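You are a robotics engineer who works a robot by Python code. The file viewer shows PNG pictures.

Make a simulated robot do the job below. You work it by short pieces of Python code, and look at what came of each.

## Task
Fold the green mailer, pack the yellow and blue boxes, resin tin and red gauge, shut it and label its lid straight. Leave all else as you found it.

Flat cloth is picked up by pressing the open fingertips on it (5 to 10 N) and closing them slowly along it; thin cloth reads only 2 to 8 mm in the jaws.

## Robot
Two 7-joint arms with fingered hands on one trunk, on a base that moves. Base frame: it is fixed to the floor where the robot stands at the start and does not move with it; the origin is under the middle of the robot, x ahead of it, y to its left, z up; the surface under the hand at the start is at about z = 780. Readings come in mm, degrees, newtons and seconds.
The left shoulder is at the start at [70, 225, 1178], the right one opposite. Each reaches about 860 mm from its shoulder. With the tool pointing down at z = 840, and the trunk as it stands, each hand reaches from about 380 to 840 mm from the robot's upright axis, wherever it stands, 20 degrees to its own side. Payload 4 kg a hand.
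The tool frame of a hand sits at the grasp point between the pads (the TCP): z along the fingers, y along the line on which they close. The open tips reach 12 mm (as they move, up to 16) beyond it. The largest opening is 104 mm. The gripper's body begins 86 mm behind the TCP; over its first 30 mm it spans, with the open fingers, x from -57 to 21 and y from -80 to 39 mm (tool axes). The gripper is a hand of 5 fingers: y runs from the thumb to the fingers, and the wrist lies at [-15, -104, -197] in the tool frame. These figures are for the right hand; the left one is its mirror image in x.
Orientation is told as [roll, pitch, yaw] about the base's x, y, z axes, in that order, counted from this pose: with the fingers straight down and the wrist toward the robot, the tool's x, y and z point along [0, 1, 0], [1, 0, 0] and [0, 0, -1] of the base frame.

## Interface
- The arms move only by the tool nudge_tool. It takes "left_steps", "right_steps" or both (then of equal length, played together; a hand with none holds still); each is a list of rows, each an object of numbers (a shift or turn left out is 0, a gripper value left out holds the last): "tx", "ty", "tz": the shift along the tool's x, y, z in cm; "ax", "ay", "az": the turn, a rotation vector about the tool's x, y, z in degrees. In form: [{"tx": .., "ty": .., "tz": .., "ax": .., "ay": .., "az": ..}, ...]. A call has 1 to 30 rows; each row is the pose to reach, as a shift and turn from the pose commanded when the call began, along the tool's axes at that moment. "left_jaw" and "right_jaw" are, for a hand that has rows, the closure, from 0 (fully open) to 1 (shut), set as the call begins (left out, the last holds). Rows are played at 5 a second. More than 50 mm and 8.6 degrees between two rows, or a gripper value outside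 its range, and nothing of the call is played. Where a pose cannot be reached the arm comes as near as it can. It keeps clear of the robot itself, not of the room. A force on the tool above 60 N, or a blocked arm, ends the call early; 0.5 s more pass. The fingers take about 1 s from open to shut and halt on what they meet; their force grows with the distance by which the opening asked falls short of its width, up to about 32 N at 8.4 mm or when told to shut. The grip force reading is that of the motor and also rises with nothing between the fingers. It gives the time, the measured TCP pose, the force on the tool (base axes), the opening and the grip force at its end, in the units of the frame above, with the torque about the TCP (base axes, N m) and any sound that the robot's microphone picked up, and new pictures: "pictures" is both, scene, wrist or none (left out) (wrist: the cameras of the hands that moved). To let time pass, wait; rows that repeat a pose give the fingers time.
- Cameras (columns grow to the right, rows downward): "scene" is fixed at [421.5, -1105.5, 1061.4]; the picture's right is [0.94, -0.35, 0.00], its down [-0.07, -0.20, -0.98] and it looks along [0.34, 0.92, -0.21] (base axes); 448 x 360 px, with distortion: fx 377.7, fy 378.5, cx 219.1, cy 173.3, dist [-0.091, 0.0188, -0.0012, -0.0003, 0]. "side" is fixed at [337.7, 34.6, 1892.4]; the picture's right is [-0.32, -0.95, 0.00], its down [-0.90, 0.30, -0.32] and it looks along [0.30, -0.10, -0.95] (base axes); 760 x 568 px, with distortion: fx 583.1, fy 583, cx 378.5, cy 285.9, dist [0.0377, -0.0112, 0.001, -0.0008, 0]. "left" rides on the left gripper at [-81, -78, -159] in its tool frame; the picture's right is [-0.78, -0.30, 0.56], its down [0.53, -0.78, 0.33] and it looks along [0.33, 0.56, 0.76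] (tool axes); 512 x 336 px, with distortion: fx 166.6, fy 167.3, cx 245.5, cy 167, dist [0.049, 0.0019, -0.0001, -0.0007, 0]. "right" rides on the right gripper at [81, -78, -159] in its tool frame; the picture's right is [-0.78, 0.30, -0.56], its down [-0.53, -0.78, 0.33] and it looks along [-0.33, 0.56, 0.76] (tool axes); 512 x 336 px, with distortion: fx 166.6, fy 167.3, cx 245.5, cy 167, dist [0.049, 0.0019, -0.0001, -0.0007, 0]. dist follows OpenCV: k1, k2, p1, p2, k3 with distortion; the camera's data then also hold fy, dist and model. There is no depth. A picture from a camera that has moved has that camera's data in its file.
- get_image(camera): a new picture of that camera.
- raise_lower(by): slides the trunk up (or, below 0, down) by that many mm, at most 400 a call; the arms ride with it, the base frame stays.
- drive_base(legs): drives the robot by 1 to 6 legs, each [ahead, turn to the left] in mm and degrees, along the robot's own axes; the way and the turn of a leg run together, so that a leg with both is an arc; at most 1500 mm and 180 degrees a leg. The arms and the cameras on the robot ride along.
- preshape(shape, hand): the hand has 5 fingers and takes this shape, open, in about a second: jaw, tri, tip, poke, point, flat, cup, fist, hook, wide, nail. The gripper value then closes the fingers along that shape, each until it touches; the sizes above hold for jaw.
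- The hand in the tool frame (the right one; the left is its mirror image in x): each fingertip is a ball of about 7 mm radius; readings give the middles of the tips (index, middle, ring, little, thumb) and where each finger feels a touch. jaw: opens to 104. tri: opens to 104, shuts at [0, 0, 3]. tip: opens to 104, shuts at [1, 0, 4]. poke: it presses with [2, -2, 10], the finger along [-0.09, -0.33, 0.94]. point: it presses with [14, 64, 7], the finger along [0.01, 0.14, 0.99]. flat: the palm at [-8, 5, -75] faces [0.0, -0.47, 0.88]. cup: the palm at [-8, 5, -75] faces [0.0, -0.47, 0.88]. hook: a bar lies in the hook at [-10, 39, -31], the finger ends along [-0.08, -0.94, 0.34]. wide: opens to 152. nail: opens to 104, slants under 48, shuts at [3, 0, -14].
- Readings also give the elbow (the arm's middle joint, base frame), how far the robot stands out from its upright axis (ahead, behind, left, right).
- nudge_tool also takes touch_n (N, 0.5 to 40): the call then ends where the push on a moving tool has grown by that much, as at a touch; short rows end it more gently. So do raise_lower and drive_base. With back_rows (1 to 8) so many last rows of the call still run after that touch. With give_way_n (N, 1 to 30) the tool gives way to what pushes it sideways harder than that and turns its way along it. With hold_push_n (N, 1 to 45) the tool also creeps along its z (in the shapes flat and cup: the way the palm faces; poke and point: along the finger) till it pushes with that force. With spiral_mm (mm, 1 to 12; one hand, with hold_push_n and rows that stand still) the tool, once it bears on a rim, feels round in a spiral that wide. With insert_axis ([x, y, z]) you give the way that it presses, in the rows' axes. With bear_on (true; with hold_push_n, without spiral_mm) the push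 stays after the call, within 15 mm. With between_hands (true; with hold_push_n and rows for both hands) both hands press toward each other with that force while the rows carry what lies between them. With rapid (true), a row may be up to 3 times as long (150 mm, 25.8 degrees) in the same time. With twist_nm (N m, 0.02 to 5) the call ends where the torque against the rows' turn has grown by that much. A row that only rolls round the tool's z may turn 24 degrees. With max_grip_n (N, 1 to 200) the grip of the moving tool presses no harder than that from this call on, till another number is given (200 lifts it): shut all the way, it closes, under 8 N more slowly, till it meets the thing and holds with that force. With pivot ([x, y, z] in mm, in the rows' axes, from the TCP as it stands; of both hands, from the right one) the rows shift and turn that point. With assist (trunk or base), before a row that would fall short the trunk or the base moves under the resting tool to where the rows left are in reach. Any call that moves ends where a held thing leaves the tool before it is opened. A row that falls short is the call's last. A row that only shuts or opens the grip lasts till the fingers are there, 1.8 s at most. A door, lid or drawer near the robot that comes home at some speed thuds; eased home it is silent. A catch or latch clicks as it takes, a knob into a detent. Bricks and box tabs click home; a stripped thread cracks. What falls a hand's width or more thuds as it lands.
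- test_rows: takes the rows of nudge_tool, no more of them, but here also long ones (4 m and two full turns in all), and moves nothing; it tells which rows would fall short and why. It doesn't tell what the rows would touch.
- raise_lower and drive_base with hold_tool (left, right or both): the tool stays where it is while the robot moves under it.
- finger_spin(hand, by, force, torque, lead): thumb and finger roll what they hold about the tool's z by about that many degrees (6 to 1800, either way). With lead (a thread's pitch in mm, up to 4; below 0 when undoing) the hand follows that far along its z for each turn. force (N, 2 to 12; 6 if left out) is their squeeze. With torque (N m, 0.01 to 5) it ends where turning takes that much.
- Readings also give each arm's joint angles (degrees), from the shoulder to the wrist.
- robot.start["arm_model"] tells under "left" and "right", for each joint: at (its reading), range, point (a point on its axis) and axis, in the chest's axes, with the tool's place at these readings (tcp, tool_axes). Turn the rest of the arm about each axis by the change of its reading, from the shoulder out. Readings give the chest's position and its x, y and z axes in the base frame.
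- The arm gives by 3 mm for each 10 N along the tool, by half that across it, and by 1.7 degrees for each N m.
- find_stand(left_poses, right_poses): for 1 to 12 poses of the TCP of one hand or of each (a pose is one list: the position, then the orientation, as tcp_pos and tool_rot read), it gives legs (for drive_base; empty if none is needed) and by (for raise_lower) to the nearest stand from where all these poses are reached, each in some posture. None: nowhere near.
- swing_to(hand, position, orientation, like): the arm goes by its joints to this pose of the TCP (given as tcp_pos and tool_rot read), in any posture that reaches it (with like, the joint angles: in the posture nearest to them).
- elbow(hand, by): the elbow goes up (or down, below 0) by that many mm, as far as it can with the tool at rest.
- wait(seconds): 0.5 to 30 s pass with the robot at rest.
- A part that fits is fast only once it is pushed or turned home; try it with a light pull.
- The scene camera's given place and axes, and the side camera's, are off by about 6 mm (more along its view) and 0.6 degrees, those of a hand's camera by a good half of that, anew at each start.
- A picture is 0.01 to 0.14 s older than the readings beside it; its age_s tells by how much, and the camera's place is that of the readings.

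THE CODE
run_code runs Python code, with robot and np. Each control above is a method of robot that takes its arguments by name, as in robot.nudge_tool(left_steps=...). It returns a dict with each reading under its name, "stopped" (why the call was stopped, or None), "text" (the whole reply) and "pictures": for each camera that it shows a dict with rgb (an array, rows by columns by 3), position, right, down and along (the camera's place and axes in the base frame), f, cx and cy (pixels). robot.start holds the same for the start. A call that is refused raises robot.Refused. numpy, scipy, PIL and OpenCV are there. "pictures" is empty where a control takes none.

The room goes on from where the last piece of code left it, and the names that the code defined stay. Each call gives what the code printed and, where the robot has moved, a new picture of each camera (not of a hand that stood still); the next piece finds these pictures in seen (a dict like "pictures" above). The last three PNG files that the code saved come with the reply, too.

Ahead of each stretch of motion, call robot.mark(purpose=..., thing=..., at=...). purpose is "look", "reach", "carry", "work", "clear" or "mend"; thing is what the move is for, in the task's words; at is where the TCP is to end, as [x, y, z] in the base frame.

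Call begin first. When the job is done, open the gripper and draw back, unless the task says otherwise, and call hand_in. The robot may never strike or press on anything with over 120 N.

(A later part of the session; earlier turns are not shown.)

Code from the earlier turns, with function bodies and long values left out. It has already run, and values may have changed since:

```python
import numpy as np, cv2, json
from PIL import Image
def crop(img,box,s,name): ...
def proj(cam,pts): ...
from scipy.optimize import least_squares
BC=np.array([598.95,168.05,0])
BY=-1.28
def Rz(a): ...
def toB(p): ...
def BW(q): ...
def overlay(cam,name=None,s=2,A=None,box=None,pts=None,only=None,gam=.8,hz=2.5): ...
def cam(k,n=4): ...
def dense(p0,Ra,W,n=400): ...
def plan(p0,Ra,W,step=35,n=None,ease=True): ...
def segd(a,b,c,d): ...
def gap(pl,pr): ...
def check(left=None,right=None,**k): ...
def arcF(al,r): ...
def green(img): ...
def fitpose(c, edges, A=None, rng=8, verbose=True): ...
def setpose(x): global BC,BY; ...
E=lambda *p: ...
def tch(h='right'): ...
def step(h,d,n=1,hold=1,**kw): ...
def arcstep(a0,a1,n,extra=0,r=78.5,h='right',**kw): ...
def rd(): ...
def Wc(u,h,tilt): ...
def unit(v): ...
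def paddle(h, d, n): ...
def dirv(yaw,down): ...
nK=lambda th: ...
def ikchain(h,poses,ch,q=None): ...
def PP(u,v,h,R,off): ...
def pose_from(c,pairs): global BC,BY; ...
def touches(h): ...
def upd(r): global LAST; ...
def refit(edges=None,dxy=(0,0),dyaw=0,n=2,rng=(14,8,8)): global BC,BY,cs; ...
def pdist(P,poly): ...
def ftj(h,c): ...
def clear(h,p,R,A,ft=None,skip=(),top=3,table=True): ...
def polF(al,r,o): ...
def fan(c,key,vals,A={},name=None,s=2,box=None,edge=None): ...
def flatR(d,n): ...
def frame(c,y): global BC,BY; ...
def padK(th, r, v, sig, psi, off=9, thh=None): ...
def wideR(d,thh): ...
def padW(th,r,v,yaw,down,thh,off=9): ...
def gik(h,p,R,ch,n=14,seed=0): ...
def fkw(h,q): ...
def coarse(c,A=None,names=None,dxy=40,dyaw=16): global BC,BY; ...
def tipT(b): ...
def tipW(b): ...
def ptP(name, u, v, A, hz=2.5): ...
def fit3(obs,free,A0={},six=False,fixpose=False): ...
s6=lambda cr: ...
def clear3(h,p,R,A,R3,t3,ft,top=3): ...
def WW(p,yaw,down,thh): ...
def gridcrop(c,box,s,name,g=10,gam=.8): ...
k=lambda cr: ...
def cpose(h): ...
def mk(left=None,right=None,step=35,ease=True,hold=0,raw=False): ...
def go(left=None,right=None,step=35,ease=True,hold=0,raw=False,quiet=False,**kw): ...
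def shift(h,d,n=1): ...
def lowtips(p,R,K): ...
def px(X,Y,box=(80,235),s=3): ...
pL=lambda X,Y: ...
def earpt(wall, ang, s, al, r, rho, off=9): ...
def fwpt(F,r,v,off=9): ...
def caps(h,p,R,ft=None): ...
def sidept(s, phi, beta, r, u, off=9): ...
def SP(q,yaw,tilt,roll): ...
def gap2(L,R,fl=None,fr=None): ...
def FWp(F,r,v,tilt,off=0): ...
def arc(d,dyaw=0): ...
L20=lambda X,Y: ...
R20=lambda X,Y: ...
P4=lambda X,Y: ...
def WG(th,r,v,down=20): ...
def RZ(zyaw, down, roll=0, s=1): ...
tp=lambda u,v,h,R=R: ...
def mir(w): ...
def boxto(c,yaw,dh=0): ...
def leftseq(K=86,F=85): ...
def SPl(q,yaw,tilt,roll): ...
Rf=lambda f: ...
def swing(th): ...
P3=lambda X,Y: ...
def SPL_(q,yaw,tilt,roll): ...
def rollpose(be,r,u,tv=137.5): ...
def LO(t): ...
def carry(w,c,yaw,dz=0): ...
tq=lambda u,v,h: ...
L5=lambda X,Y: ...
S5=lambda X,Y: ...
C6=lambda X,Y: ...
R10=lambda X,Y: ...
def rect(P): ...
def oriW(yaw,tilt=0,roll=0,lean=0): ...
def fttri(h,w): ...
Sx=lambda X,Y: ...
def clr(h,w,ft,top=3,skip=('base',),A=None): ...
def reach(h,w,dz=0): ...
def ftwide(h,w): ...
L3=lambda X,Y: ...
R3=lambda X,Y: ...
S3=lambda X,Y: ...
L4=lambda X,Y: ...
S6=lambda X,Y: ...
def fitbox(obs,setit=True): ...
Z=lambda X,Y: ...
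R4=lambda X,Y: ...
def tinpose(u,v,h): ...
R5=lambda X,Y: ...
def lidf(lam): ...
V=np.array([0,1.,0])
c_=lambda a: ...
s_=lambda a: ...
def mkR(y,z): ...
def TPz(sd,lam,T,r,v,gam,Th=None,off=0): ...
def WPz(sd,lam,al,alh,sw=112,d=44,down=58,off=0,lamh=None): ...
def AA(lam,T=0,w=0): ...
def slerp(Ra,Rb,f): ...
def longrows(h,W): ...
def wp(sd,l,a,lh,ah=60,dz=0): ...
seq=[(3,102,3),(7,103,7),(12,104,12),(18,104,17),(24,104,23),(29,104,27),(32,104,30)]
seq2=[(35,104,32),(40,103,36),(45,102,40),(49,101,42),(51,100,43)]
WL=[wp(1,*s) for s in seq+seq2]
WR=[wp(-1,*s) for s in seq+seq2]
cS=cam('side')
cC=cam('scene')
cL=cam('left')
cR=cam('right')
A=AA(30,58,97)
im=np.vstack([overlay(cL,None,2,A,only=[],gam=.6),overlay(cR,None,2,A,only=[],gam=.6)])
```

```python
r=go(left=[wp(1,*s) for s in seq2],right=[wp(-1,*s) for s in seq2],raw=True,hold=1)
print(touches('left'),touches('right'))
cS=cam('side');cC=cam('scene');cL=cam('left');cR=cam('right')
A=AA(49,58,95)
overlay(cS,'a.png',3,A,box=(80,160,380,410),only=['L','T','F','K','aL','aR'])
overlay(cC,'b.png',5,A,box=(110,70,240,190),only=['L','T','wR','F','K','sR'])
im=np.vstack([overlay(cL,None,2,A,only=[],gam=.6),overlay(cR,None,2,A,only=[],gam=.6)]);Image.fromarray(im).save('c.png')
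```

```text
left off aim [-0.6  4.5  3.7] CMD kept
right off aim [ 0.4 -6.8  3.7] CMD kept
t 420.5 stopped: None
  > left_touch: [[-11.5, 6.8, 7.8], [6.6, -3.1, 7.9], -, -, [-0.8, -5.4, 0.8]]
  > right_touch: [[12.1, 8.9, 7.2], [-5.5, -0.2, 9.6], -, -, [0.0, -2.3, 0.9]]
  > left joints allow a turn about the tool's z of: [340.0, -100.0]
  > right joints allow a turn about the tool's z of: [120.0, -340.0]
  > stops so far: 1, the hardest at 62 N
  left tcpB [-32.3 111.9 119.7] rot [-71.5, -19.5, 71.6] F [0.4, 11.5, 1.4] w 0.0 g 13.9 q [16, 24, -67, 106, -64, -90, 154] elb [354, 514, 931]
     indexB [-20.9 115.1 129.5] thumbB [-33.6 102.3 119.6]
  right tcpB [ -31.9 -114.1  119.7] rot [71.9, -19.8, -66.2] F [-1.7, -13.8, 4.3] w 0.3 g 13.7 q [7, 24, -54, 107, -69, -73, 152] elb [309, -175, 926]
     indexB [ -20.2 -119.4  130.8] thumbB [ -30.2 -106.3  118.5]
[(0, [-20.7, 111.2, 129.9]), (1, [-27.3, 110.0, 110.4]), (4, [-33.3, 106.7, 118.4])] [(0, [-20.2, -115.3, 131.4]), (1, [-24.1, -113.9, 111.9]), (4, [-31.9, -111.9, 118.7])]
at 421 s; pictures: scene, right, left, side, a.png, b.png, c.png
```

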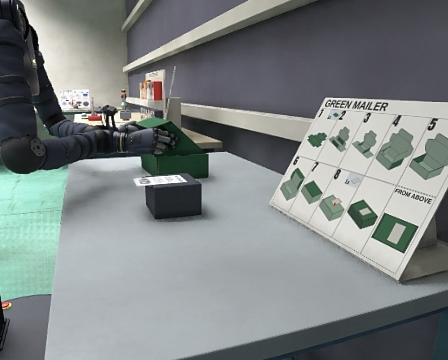

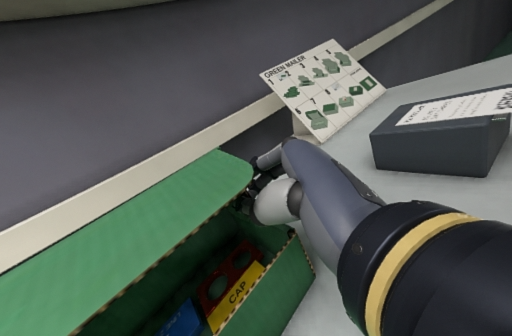

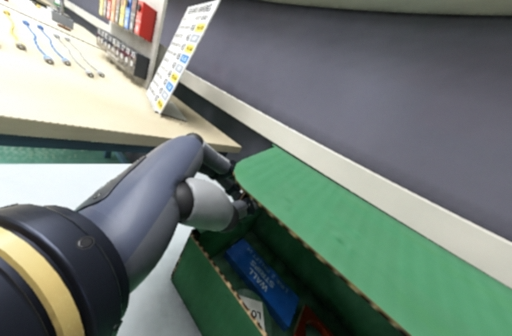

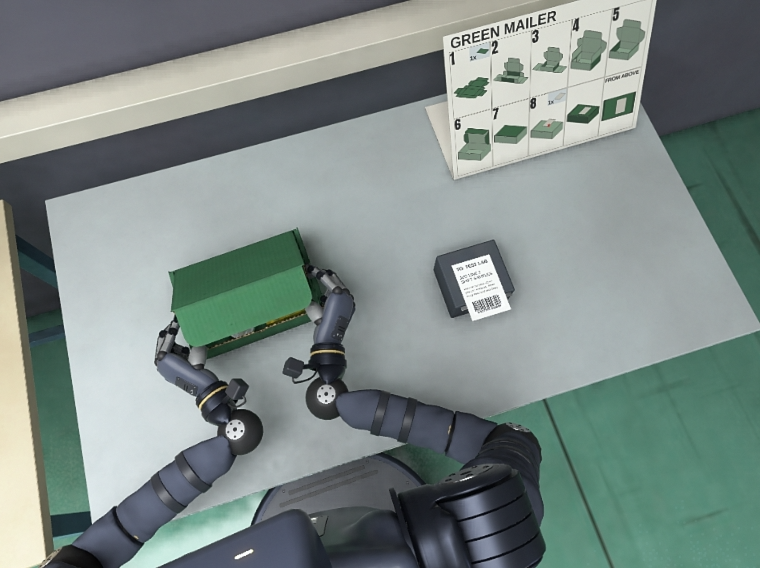

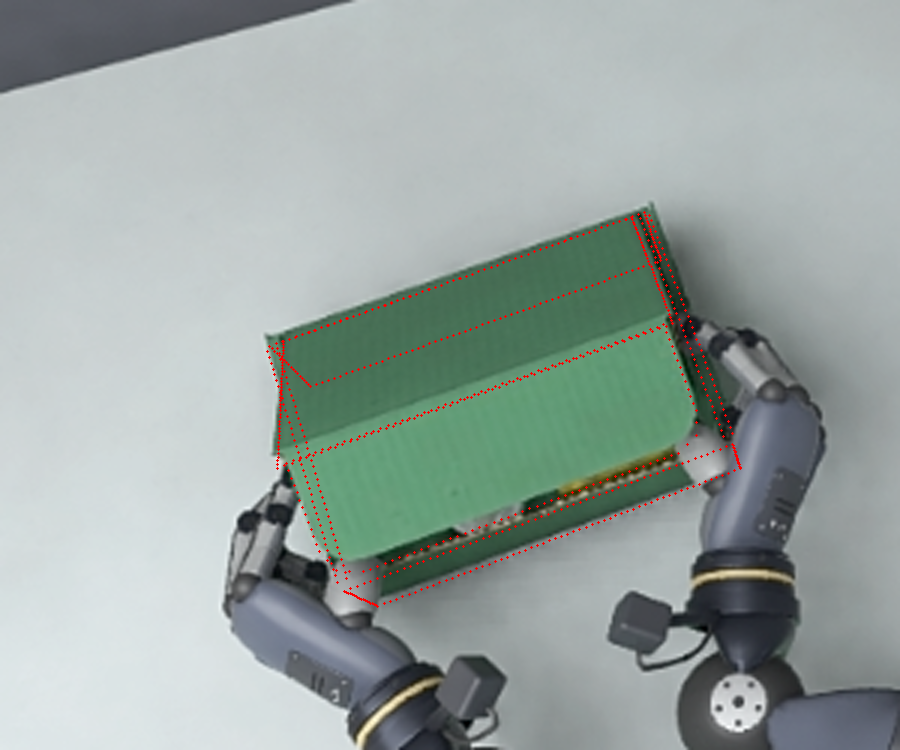

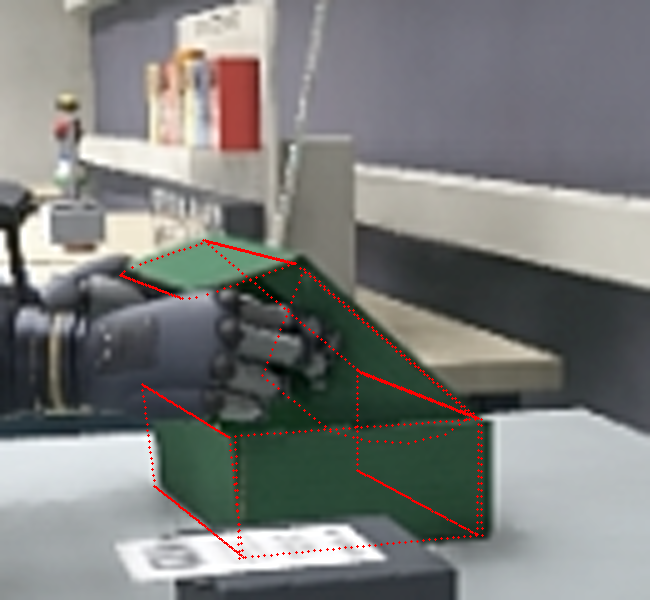

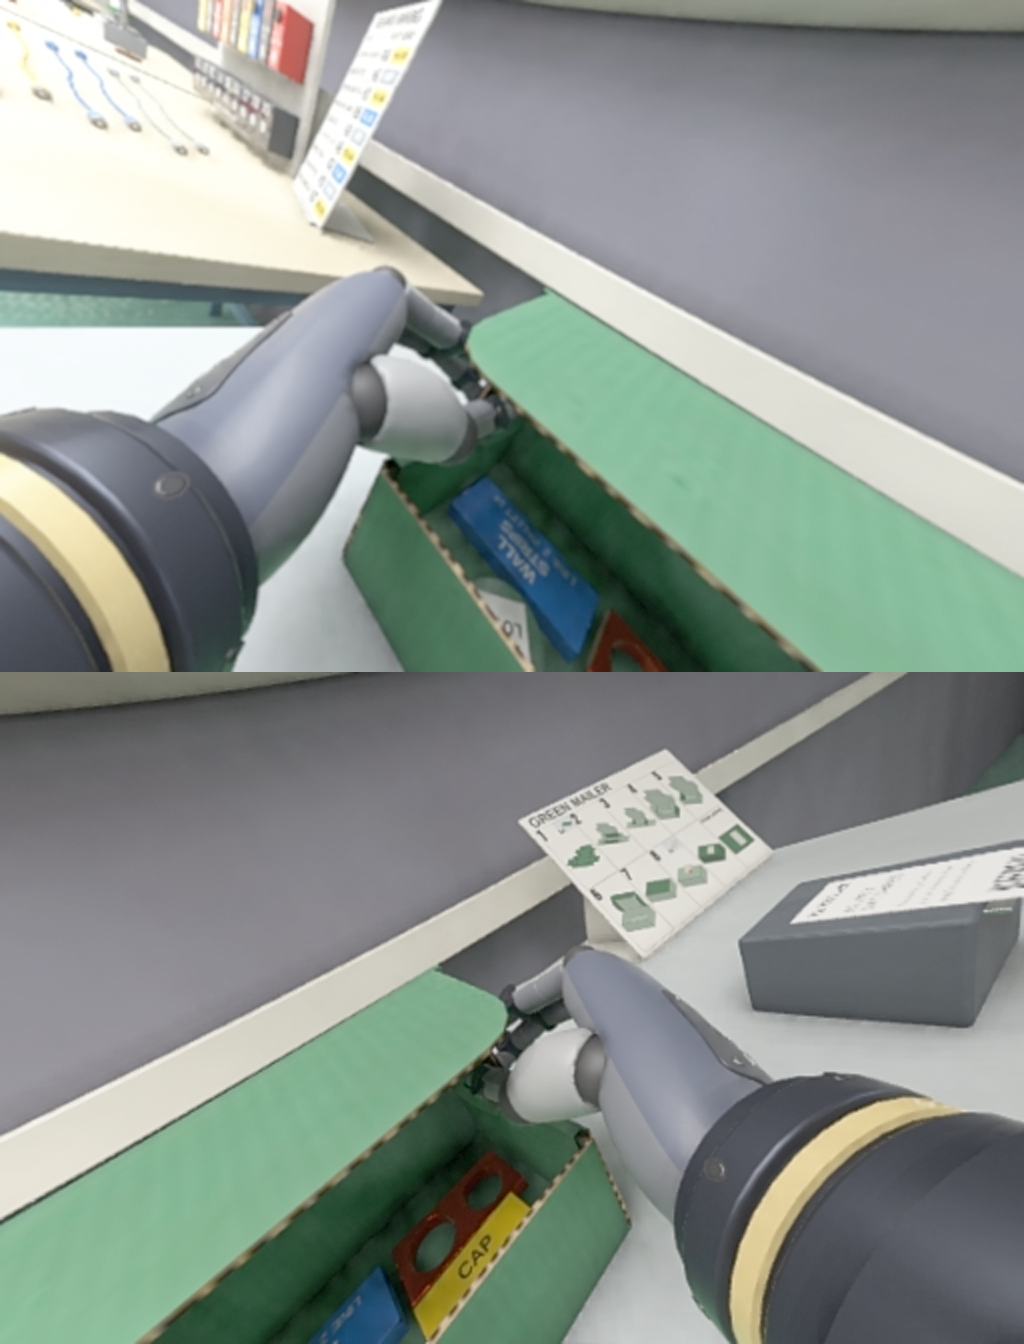

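```python
BC0,BY0=BC.copy(),BY
for h,sd in(('left',1),('right',-1)):
    p,R=cpose(h)
    for w in (30,40):
        print(h,w)
        for off,out,up in((0,5,2),(20,6,2),(45,8,3),(70,12,6),(95,20,12)):
            q=p-R[:,2]*off+Rz(BY)@np.array([0,sd*out,up])
            q2=q-Rz(BY)@np.array([3,0,0])
            print('  ',off,toB(q).round(0),[clr(h,(q2,R),fttri(h,w),A=AA(l,58,88),top=2) for l in (47,36)])
print(toB(cpose('left')[0]-cpose('left')[1][:,2]*100)-toB(cpose('left')[0]))
```

```text
left 30
   0 [-32. 112. 118.] [[(1.4, 'f0b', 'wL'), (8.4, 'f1b', 'wL')], [(0.6, 'f0b', 'wL'), (7.7, 'f1b', 'wL')]]
   20 [-50. 119. 124.] [[(7.4, 'f0b', 'wL'), (9.3, 'thumb', 'wL')], [(6.6, 'f0b', 'wL'), (15.2, 'f1b', 'wL')]]
   45 [-73. 127. 133.] [[(17.1, 'thumb', 'wL'), (20.6, 'f0b', 'wL')], [(19.1, 'f0b', 'wL'), (28.9, 'f1b', 'wL')]]
   70 [-96. 138. 144.] [[(28.6, 'thumb', 'T'), (36.1, 'f0b', 'T')], [(43.6, 'f0b', 'wL'), (47.4, 'thumb', 'wL')]]
   95 [-119.  153.  157.] [[(36.7, 'thumb', 'T'), (52.6, 'f0b', 'T')], [(67.5, 'f0b', 'T'), (70.0, 'thumb', 'T')]]
left 40
   0 [-32. 112. 118.] [[(5.8, 'f0b', 'wL'), (12.8, 'f1b', 'wL')], [(5.1, 'f0b', 'wL'), (12.1, 'f1b', 'wL')]]
   20 [-50. 119. 124.] [[(11.8, 'f0b', 'wL'), (14.0, 'thumb', 'wL')], [(11.0, 'f0b', 'wL'), (18.7, 'f1b', 'wL')]]
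   45 [-73. 127. 133.] [[(20.3, 'thumb', 'wL'), (24.0, 'f0b', 'wL')], [(22.4, 'f0b', 'wL'), (31.4, 'f1b', 'wL')]]
   70 [-96. 138. 144.] [[(29.5, 'thumb', 'T'), (39.6, 'f0b', 'T')], [(45.9, 'f0b', 'wL'), (48.4, 'thumb', 'F')]]
   95 [-119.  153.  157.] [[(36.5, 'thumb', 'T'), (56.0, 'f0b', 'T')], [(69.7, 'f0b', 'T'), (70.9, 'thumb', 'F')]]
right 30
   0 [ -32. -112.  118.] [[(1.4, 'f0b', 'wR'), (8.4, 'f1b', 'wR')], [(0.6, 'f0b', 'wR'), (7.7, 'f1b', 'wR')]]
   20 [ -50. -119.  124.] [[(7.4, 'f0b', 'wR'), (9.3, 'thumb', 'wR')], [(6.6, 'f0b', 'wR'), (15.2, 'f1b', 'wR')]]
   45 [ -73. -127.  133.] [[(17.1, 'thumb', 'wR'), (20.6, 'f0b', 'wR')], [(19.1, 'f0b', 'wR'), (28.9, 'f1b', 'wR')]]
   70 [ -96. -138.  144.] [[(28.6, 'thumb', 'T'), (36.1, 'f0b', 'T')], [(43.6, 'f0b', 'wR'), (47.4, 'thumb', 'wR')]]
   95 [-119. -153.  157.] [[(36.7, 'thumb', 'T'), (52.6, 'f0b', 'T')], [(67.5, 'f0b', 'T'), (70.0, 'thumb', 'T')]]
right 40
   0 [ -32. -112.  118.] [[(5.8, 'f0b', 'wR'), (12.8, 'f1b', 'wR')], [(5.1, 'f0b', 'wR'), (12.1, 'f1b', 'wR')]]
   20 [ -50. -119.  124.] [[(11.8, 'f0b', 'wR'), (14.0, 'thumb', 'wR')], [(11.0, 'f0b', 'wR'), (18.7, 'f1b', 'wR')]]
   45 [ -73. -127.  133.] [[(20.3, 'thumb', 'wR'), (24.0, 'f0b', 'wR')], [(22.4, 'f0b', 'wR'), (31.4, 'f1b', 'wR')]]
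   70 [ -96. -138.  144.] [[(29.5, 'thumb', 'T'), (39.6, 'f0b', 'T')], [(45.9, 'f0b', 'wR'), (48.4, 'thumb', 'F')]]
   95 [-119. -153.  157.] [[(36.5, 'thumb', 'T'), (56.0, 'f0b', 'T')], [(69.7, 'f0b', 'T'), (70.9, 'thumb', 'F')]]
[-91.40028441  26.49596321  30.72380093]
at 421 s; pictures: none, as the robot has not moved
```

```python
W={}
for h,sd in(('left',1),('right',-1)):
    p,R=cpose(h)
    W[h]=[(p-R[:,2]*off+Rz(BY)@np.array([0,sd*out,up]),R) for off,out,up in((0,3,1),(0,5,2),(1,6,2),(10,6,2),(28,7,2),(50,10,4),(68,15,8),(76,19,11))]
t=robot.test_rows(**mk(W['left'],W['right'],raw=True)[1])['text'];print(t)
if t.startswith('every row'):
    robot.mark(purpose='clear',thing='green mailer (lid wings)',at=W['left'][-1][0].round().tolist())
    r=go(left=W['left'],right=W['right'],raw=True,left_jaw=.63,right_jaw=.63)
    cS=cam('side');cC=cam('scene');cL=cam('left');cR=cam('right')
    A=AA(44,58,88)
    overlay(cS,'a.png',3,A,box=(80,160,380,410),only=['L','T','F','K','aL','aR'])
    overlay(cC,'b.png',5,A,box=(110,70,240,190),only=['L','T','wR','F','K','sR'])
    im=np.vstack([overlay(cL,None,2,A,only=[],gam=.6),overlay(cR,None,2,A,only=[],gam=.6)]);Image.fromarray(im).save('c.png')
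```

```text
every row is in reach
left fingertips at the last pose, as now bent (base frame): [[640.0, 312.0, 942.0], [631.0, 312.0, 923.0], [562.0, 330.0, 928.0], [555.0, 335.0, 919.0], [629.0, 299.0, 931.0]]
right fingertips at the last pose, as now bent (base frame): [[656.0, 13.0, 941.0], [648.0, 11.0, 921.0], [580.0, -12.0, 927.0], [573.0, -17.0, 917.0], [645.0, 24.0, 929.0]]
left off aim [-1.2 -0.2  0.4] 
right off aim [ 0.4  0.8 -0.3] 
t 422.6 stopped: None
  > left joints allow a turn about the tool's z of: [150.0, -110.0]
  > right joints allow a turn about the tool's z of: [120.0, -320.0]
  > stops so far: 1, the hardest at 62 N
  left tcpB [-102.6  146.4  150.8] rot [-70.7, -19.8, 70.0] F [0.2, -0.2, -0.2] w 38.8 g 0.0 q [10, 33, -71, 122, -68, -95, 150] elb [320, 562, 947]
     indexB [-87.8 164.8 165.8] thumbB [-109.1  122.3  140.8]
  right tcpB [-101.  -145.7  150.1] rot [70.7, -20.2, -63.9] F [-0.2, -0.4, 0.2] w 38.2 g 0.0 q [-2, 35, -54, 124, -69, -76, 150] elb [268, -231, 946]
     indexB [ -86.4 -163.4  165.8] thumbB [-108.7 -121.6  140.1]
at 423 s; pictures: scene, right, left, side, a.png, b.png, c.png
```

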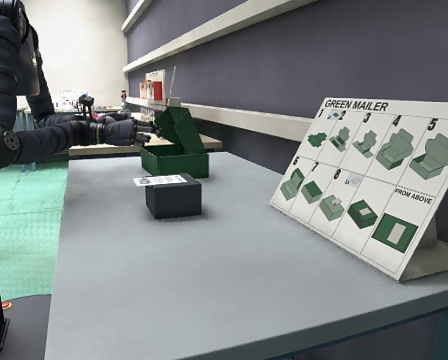

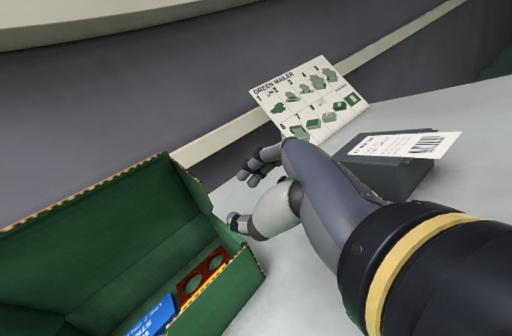

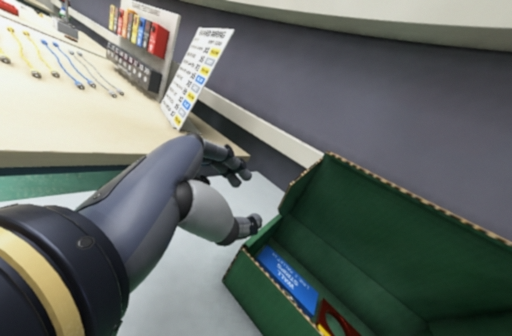

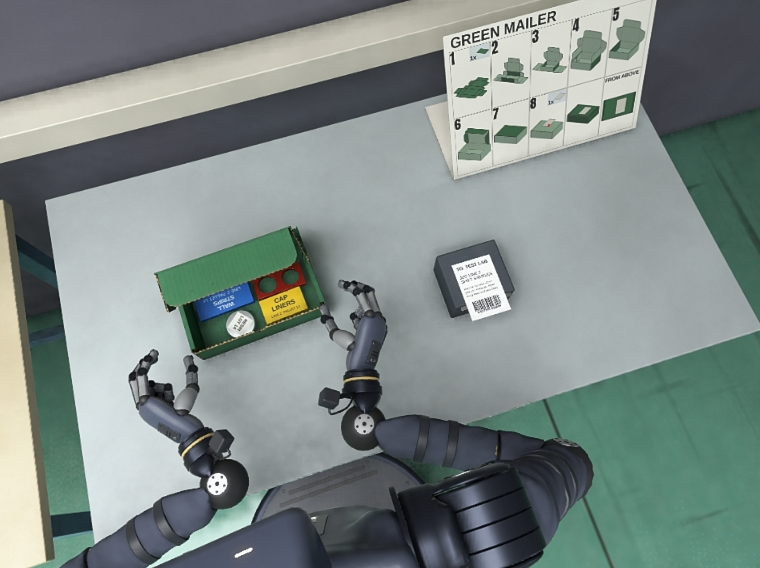

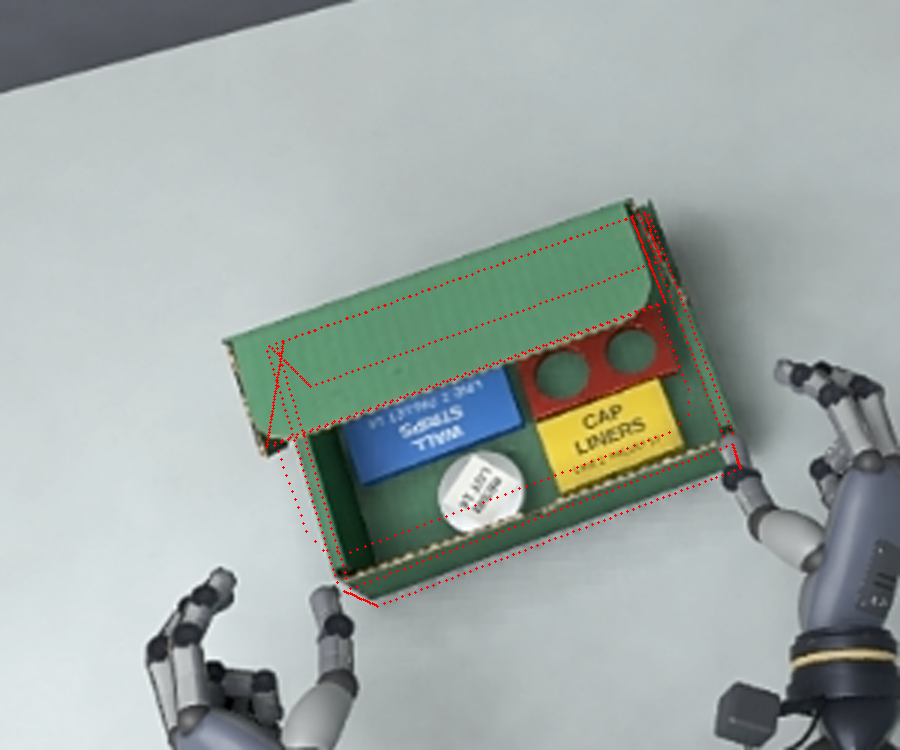

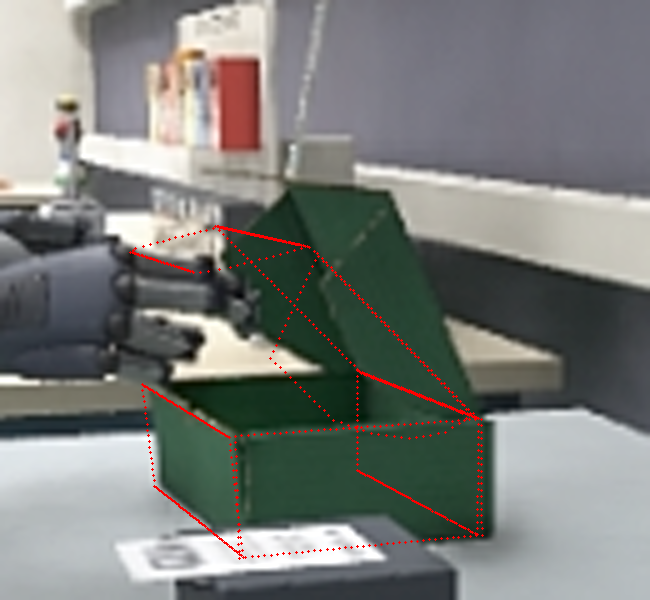

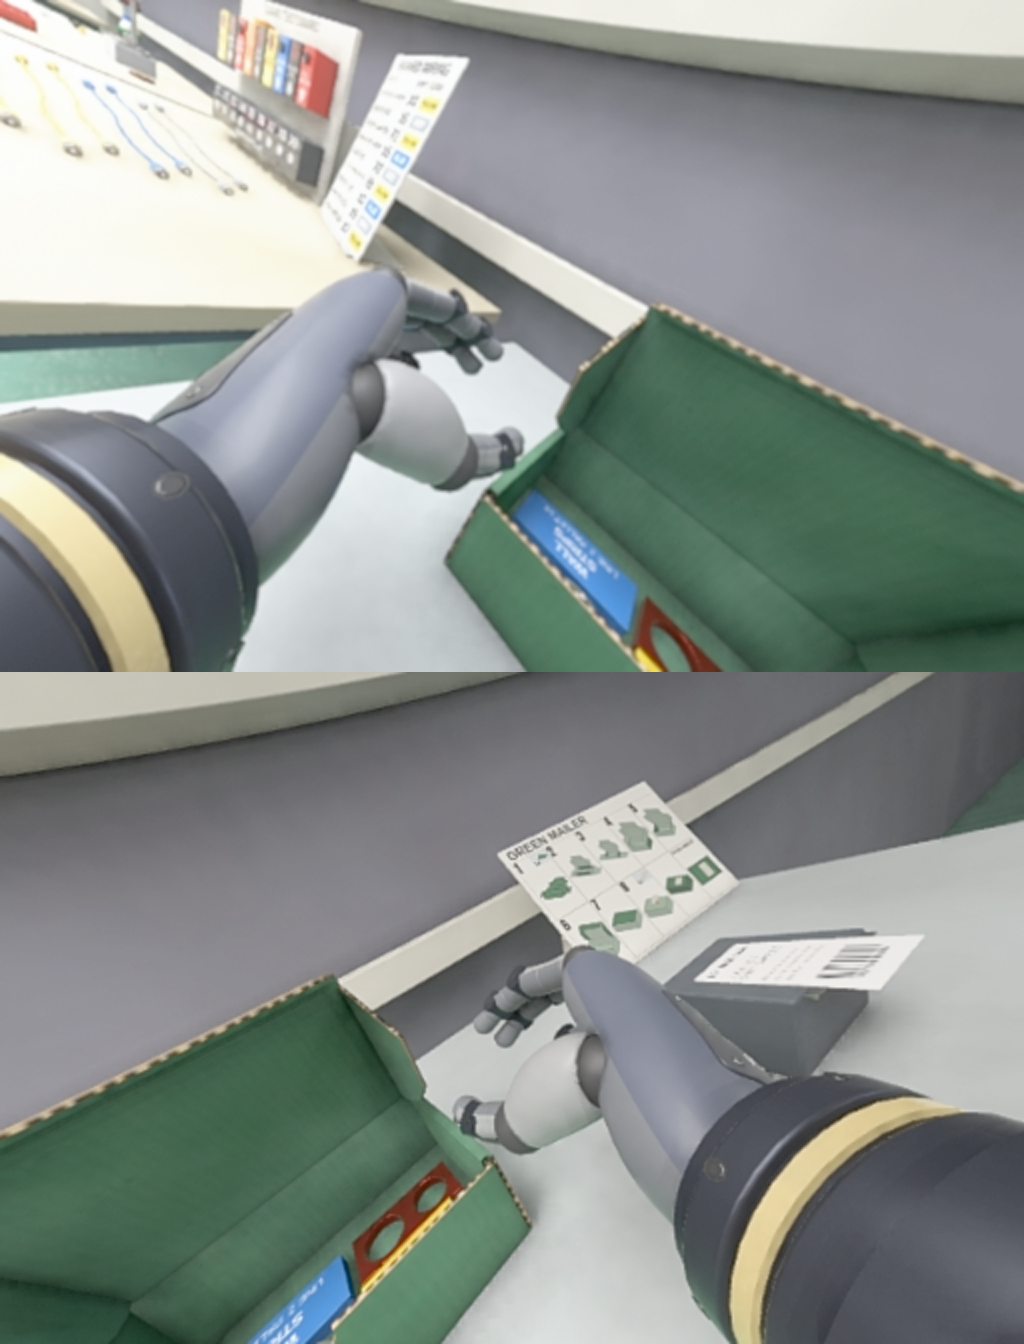

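```python
cS=cam('side',8);cC=cam('scene',8);cL=cam('left',8);cR=cam('right',8)
def br(c,g=.55): return (255*(c['rgb']/255.)**g).astype(np.uint8)
crop(br(cL),(230,130,380,280),6,'a.png');crop(br(cR),(130,130,280,280),6,'b.png');crop(br(cS,.7),(140,210,340,370),5,'c.png')
```

```text
at 423 s; pictures: a.png, b.png, c.png
```

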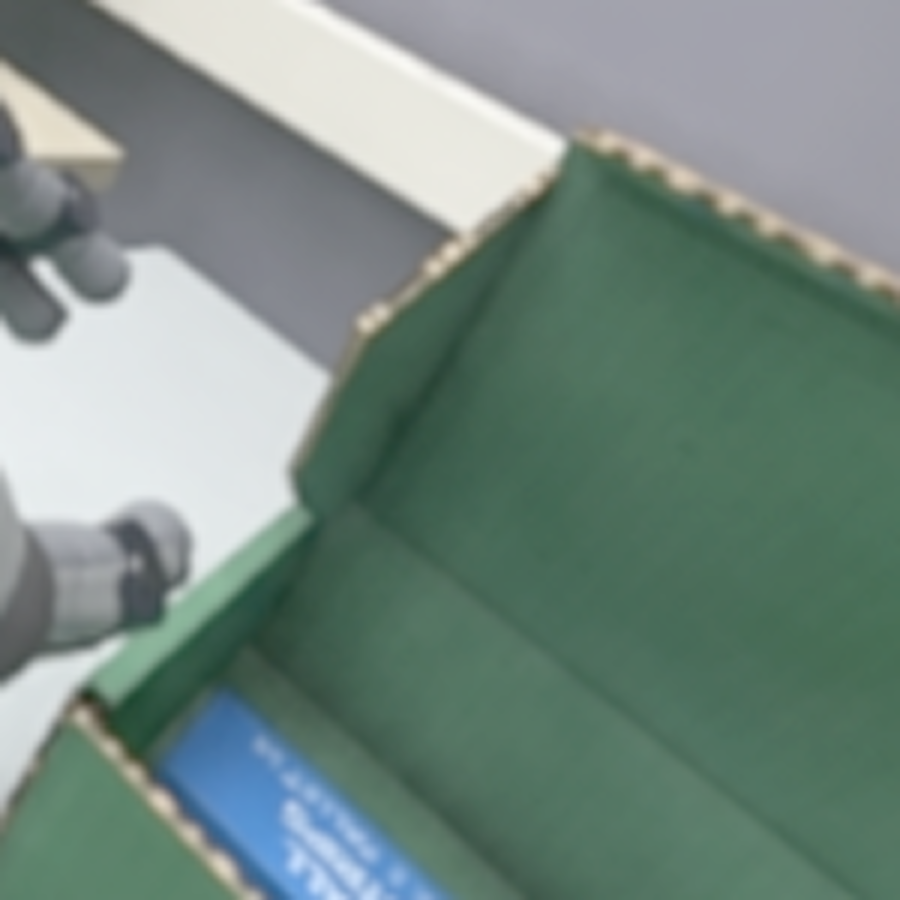

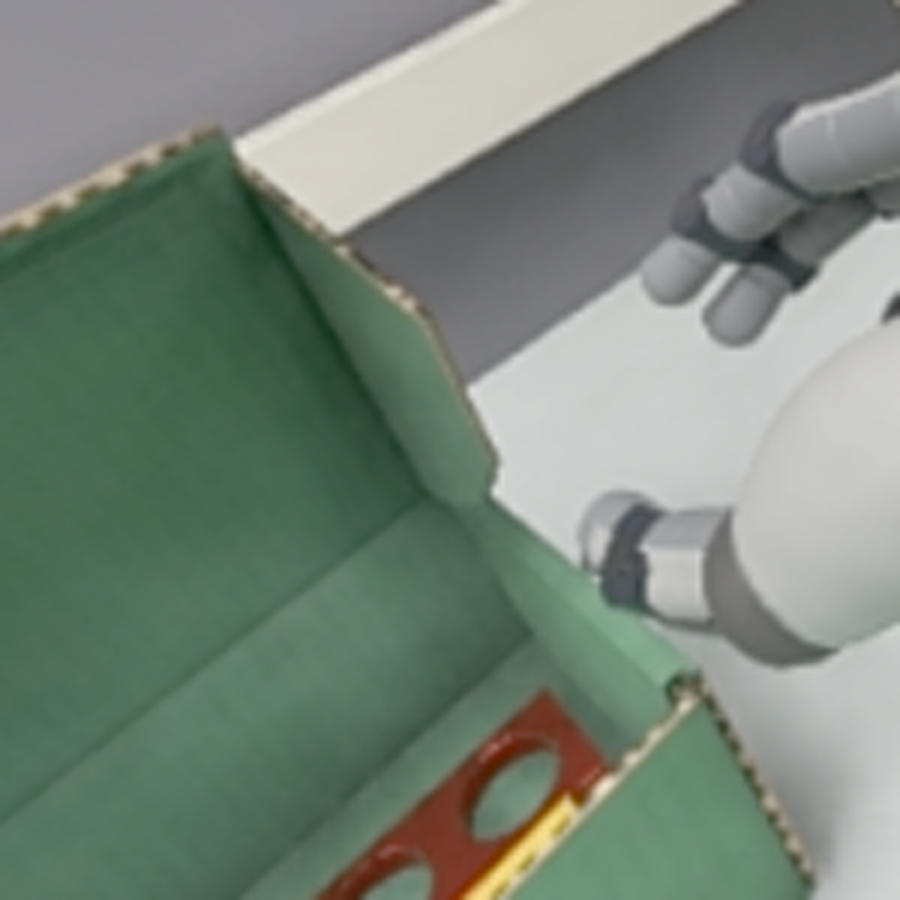

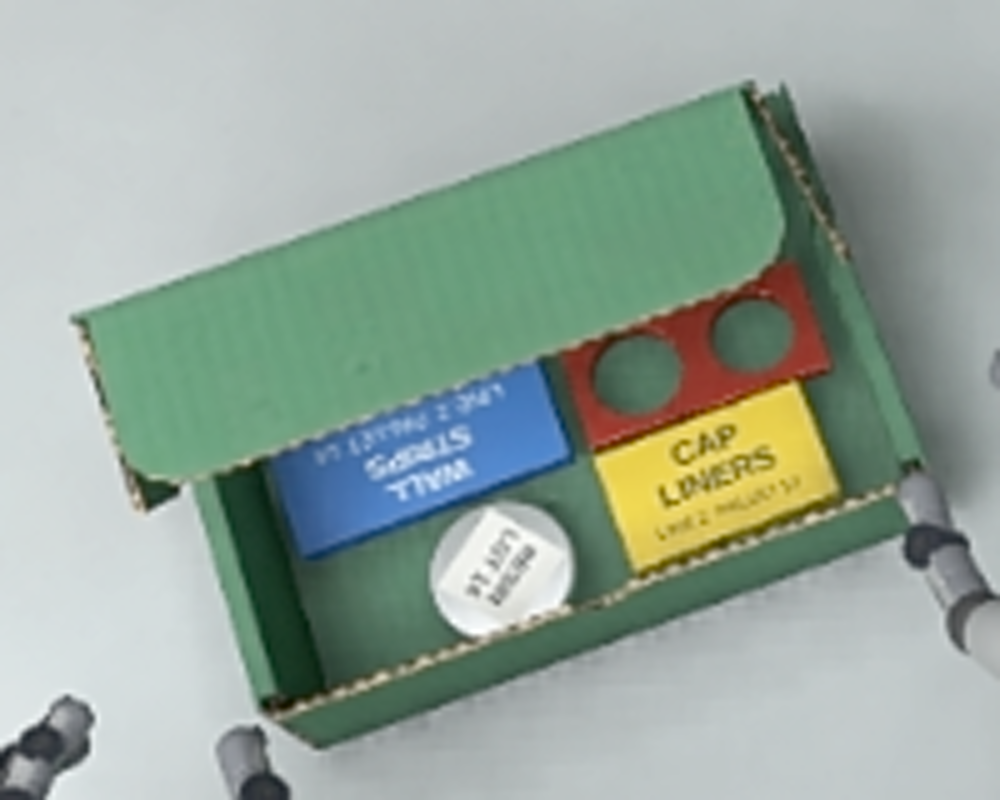

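```python
def lidpt(lam,s,v): H,sv,n=lidf(lam);return H+s*sv+v*V
def wingpt(sd,lam,al,s,d): H,sv,n=lidf(lam);return H+s*sv+115*sd*V+d*(c_(al)*sd*V+s_(al)*n)
def tuckpt(lam,T,r,v): H,sv,n=lidf(lam);return H+159*sv+r*(c_(T)*sv+s_(T)*n)+v*V
pS=lambda X,Y:px(X,Y,(140,210),5);pL=lambda X,Y:px(X,Y,(230,130),6);pR=lambda X,Y:px(X,Y,(130,130),6)
def obs(x):
    l,aL,aR=x[3:6]
    return [(cS,lidpt(l,160,115),pS(72,318)),(cS,lidpt(l,160,-115),pS(752,83)),(cS,(83,-123.5,79),pS(785,87)),(cS,(-87.5,123.5,78),pS(272,715)),(cS,(-82,124,0),pS(318,748)),
     (cS,wingpt(1,l,aL,129,68),pS(137,510)),(cS,wingpt(-1,l,aR,129,68),pS(846,258)),
     (cL,wingpt(1,l,aL,129,68),pL(362,325)),(cL,wingpt(1,l,aL,71,68),pL(295,468)),(cL,(-87.5,123.5,78),pL(78,708)),(cL,lidpt(l,159,115),pL(572,145)),
     (cR,wingpt(-1,l,aR,129,68),pR(425,308)),(cR,wingpt(-1,l,aR,71,68),pR(495,452)),(cR,(-87.5,-123.5,78),pR(700,690)),(cR,lidpt(l,159,-115),pR(230,142)),(cR,(-82,-124,0),pR(813,885))]
def f(x): return np.ravel([proj(c,np.array([x[0],x[1],780])+Rz(x[2])@np.array(q,float))[0]-uv for c,q,uv in obs(x)])
s=least_squares(f,[BC[0],BC[1],BY,20,85,85],loss='soft_l1');print(s.x.round(1),s.fun.reshape(-1,2).round(1).tolist())
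frame(s.x[:2],s.x[2]);lam0,aL0,aR0=s.x[3:]
A={**AA(lam0,58),'wL':aL0,'wR':aR0}
for sd,a in((1,aL0),(-1,aR0)): print([wingpt(sd,lam0,a,*q).round(1).tolist() for q in((8,22),(24,42),(46,57))])
overlay(cS,'a.png',4,A,box=(130,200,350,380),only=['L','T','F','wL','wR','aL','aR'])
overlay(cC,'b.png',7,A,box=(130,90,220,190),only=['L','T','wR','wL','F','K','sR'],gam=.55)
im=np.hstack([overlay(cL,None,5,A,box=(240,130,360,280),only=['L','wL','aL','F'],gam=.55),overlay(cR,None,5,A,box=(150,130,270,280),only=['L','wR','aR','F'],gam=.55)]);Image.fromarray(im).save('c.png')
```

```text
[744.7 166.1   2.4  23.9  80.   80.3] [[0.1, -0.5], [-0.1, -0.2], [-1.8, -0.2], [0.1, 0.5], [2.2, -0.3], [-0.4, 0.0], [1.0, -0.1], [0.3, 0.4], [-0.2, 0.1], [0.8, 0.9], [0.9, 1.0], [0.2, 1.1], [0.1, 0.5], [-0.9, 0.7], [-1.1, -0.4], [-0.3, 2.3]]
[[59.3, 118.8, 77.8], [34.8, 122.3, 84.4], [12.4, 124.9, 98.5]]
[[59.3, -118.7, 77.8], [34.8, -122.1, 84.4], [12.3, -124.6, 98.5]]
at 423 s; pictures: a.png, b.png, c.png
```

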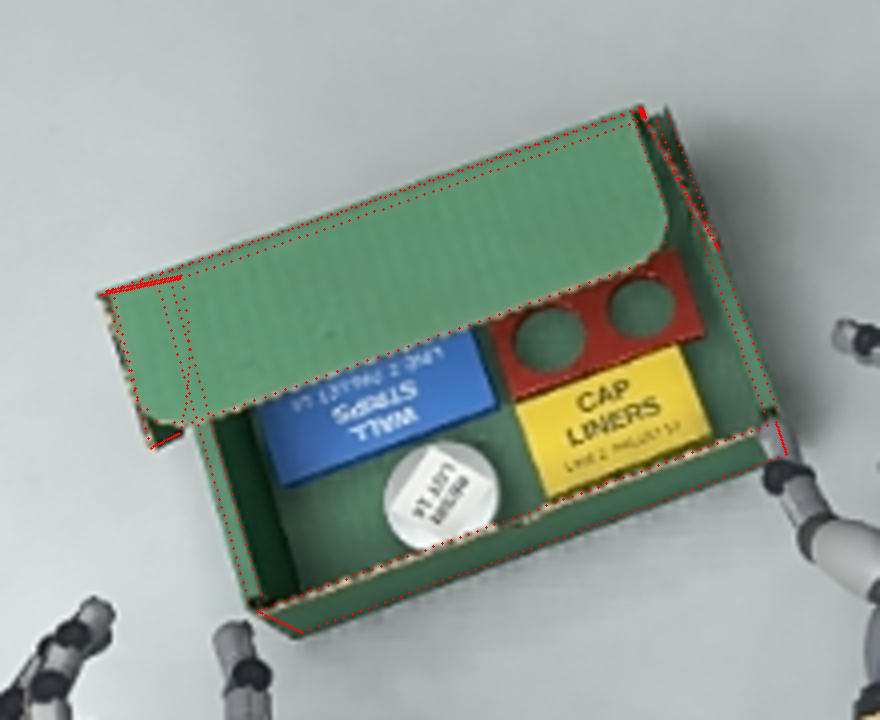

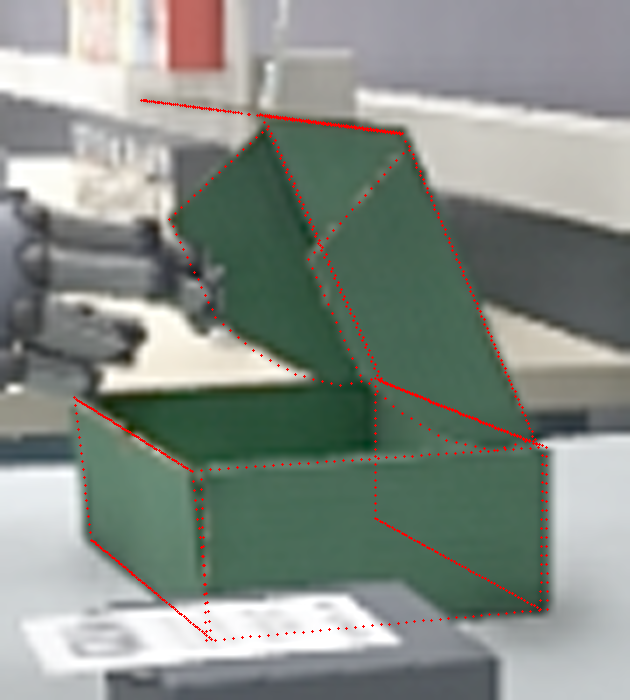

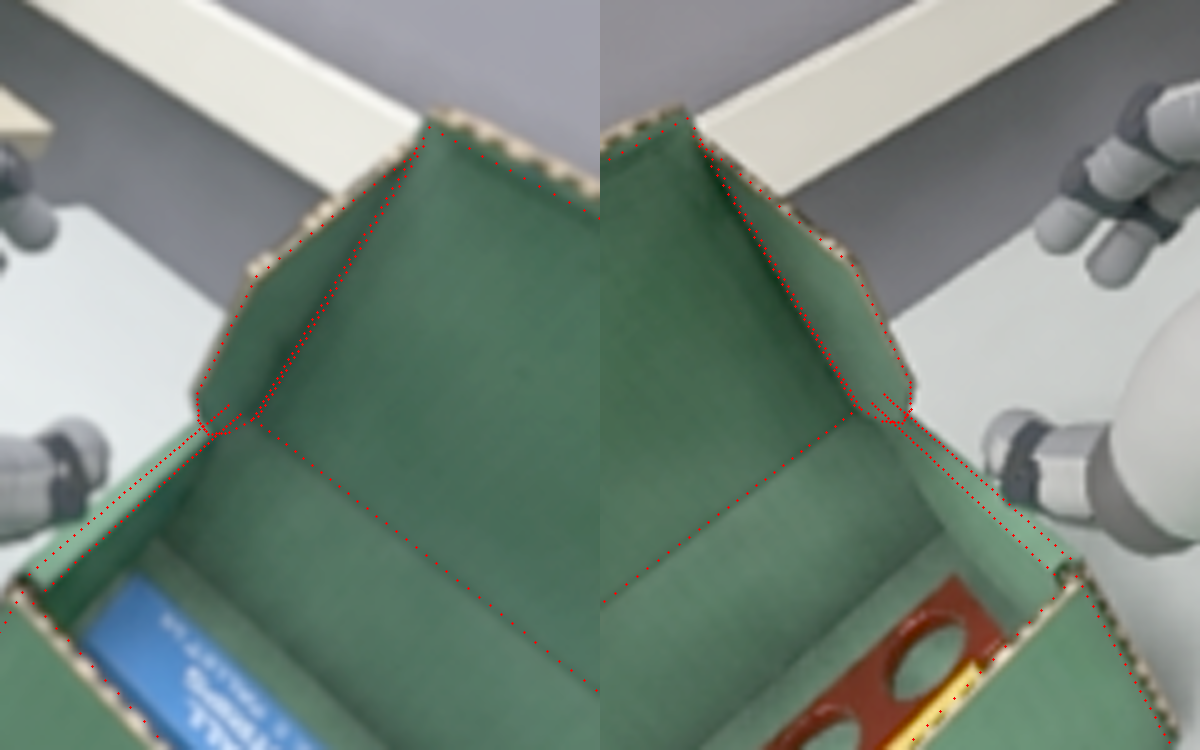

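```python
crop(br(cS,1.0),(425,230,525,330),9,'a.png');crop(br(cR,1.0),(325,115,475,215),7,'b.png');crop(br(cC,1.0),(125,160,215,230),10,'c.png')
```

```text
at 423 s; pictures: a.png, b.png, c.png
```

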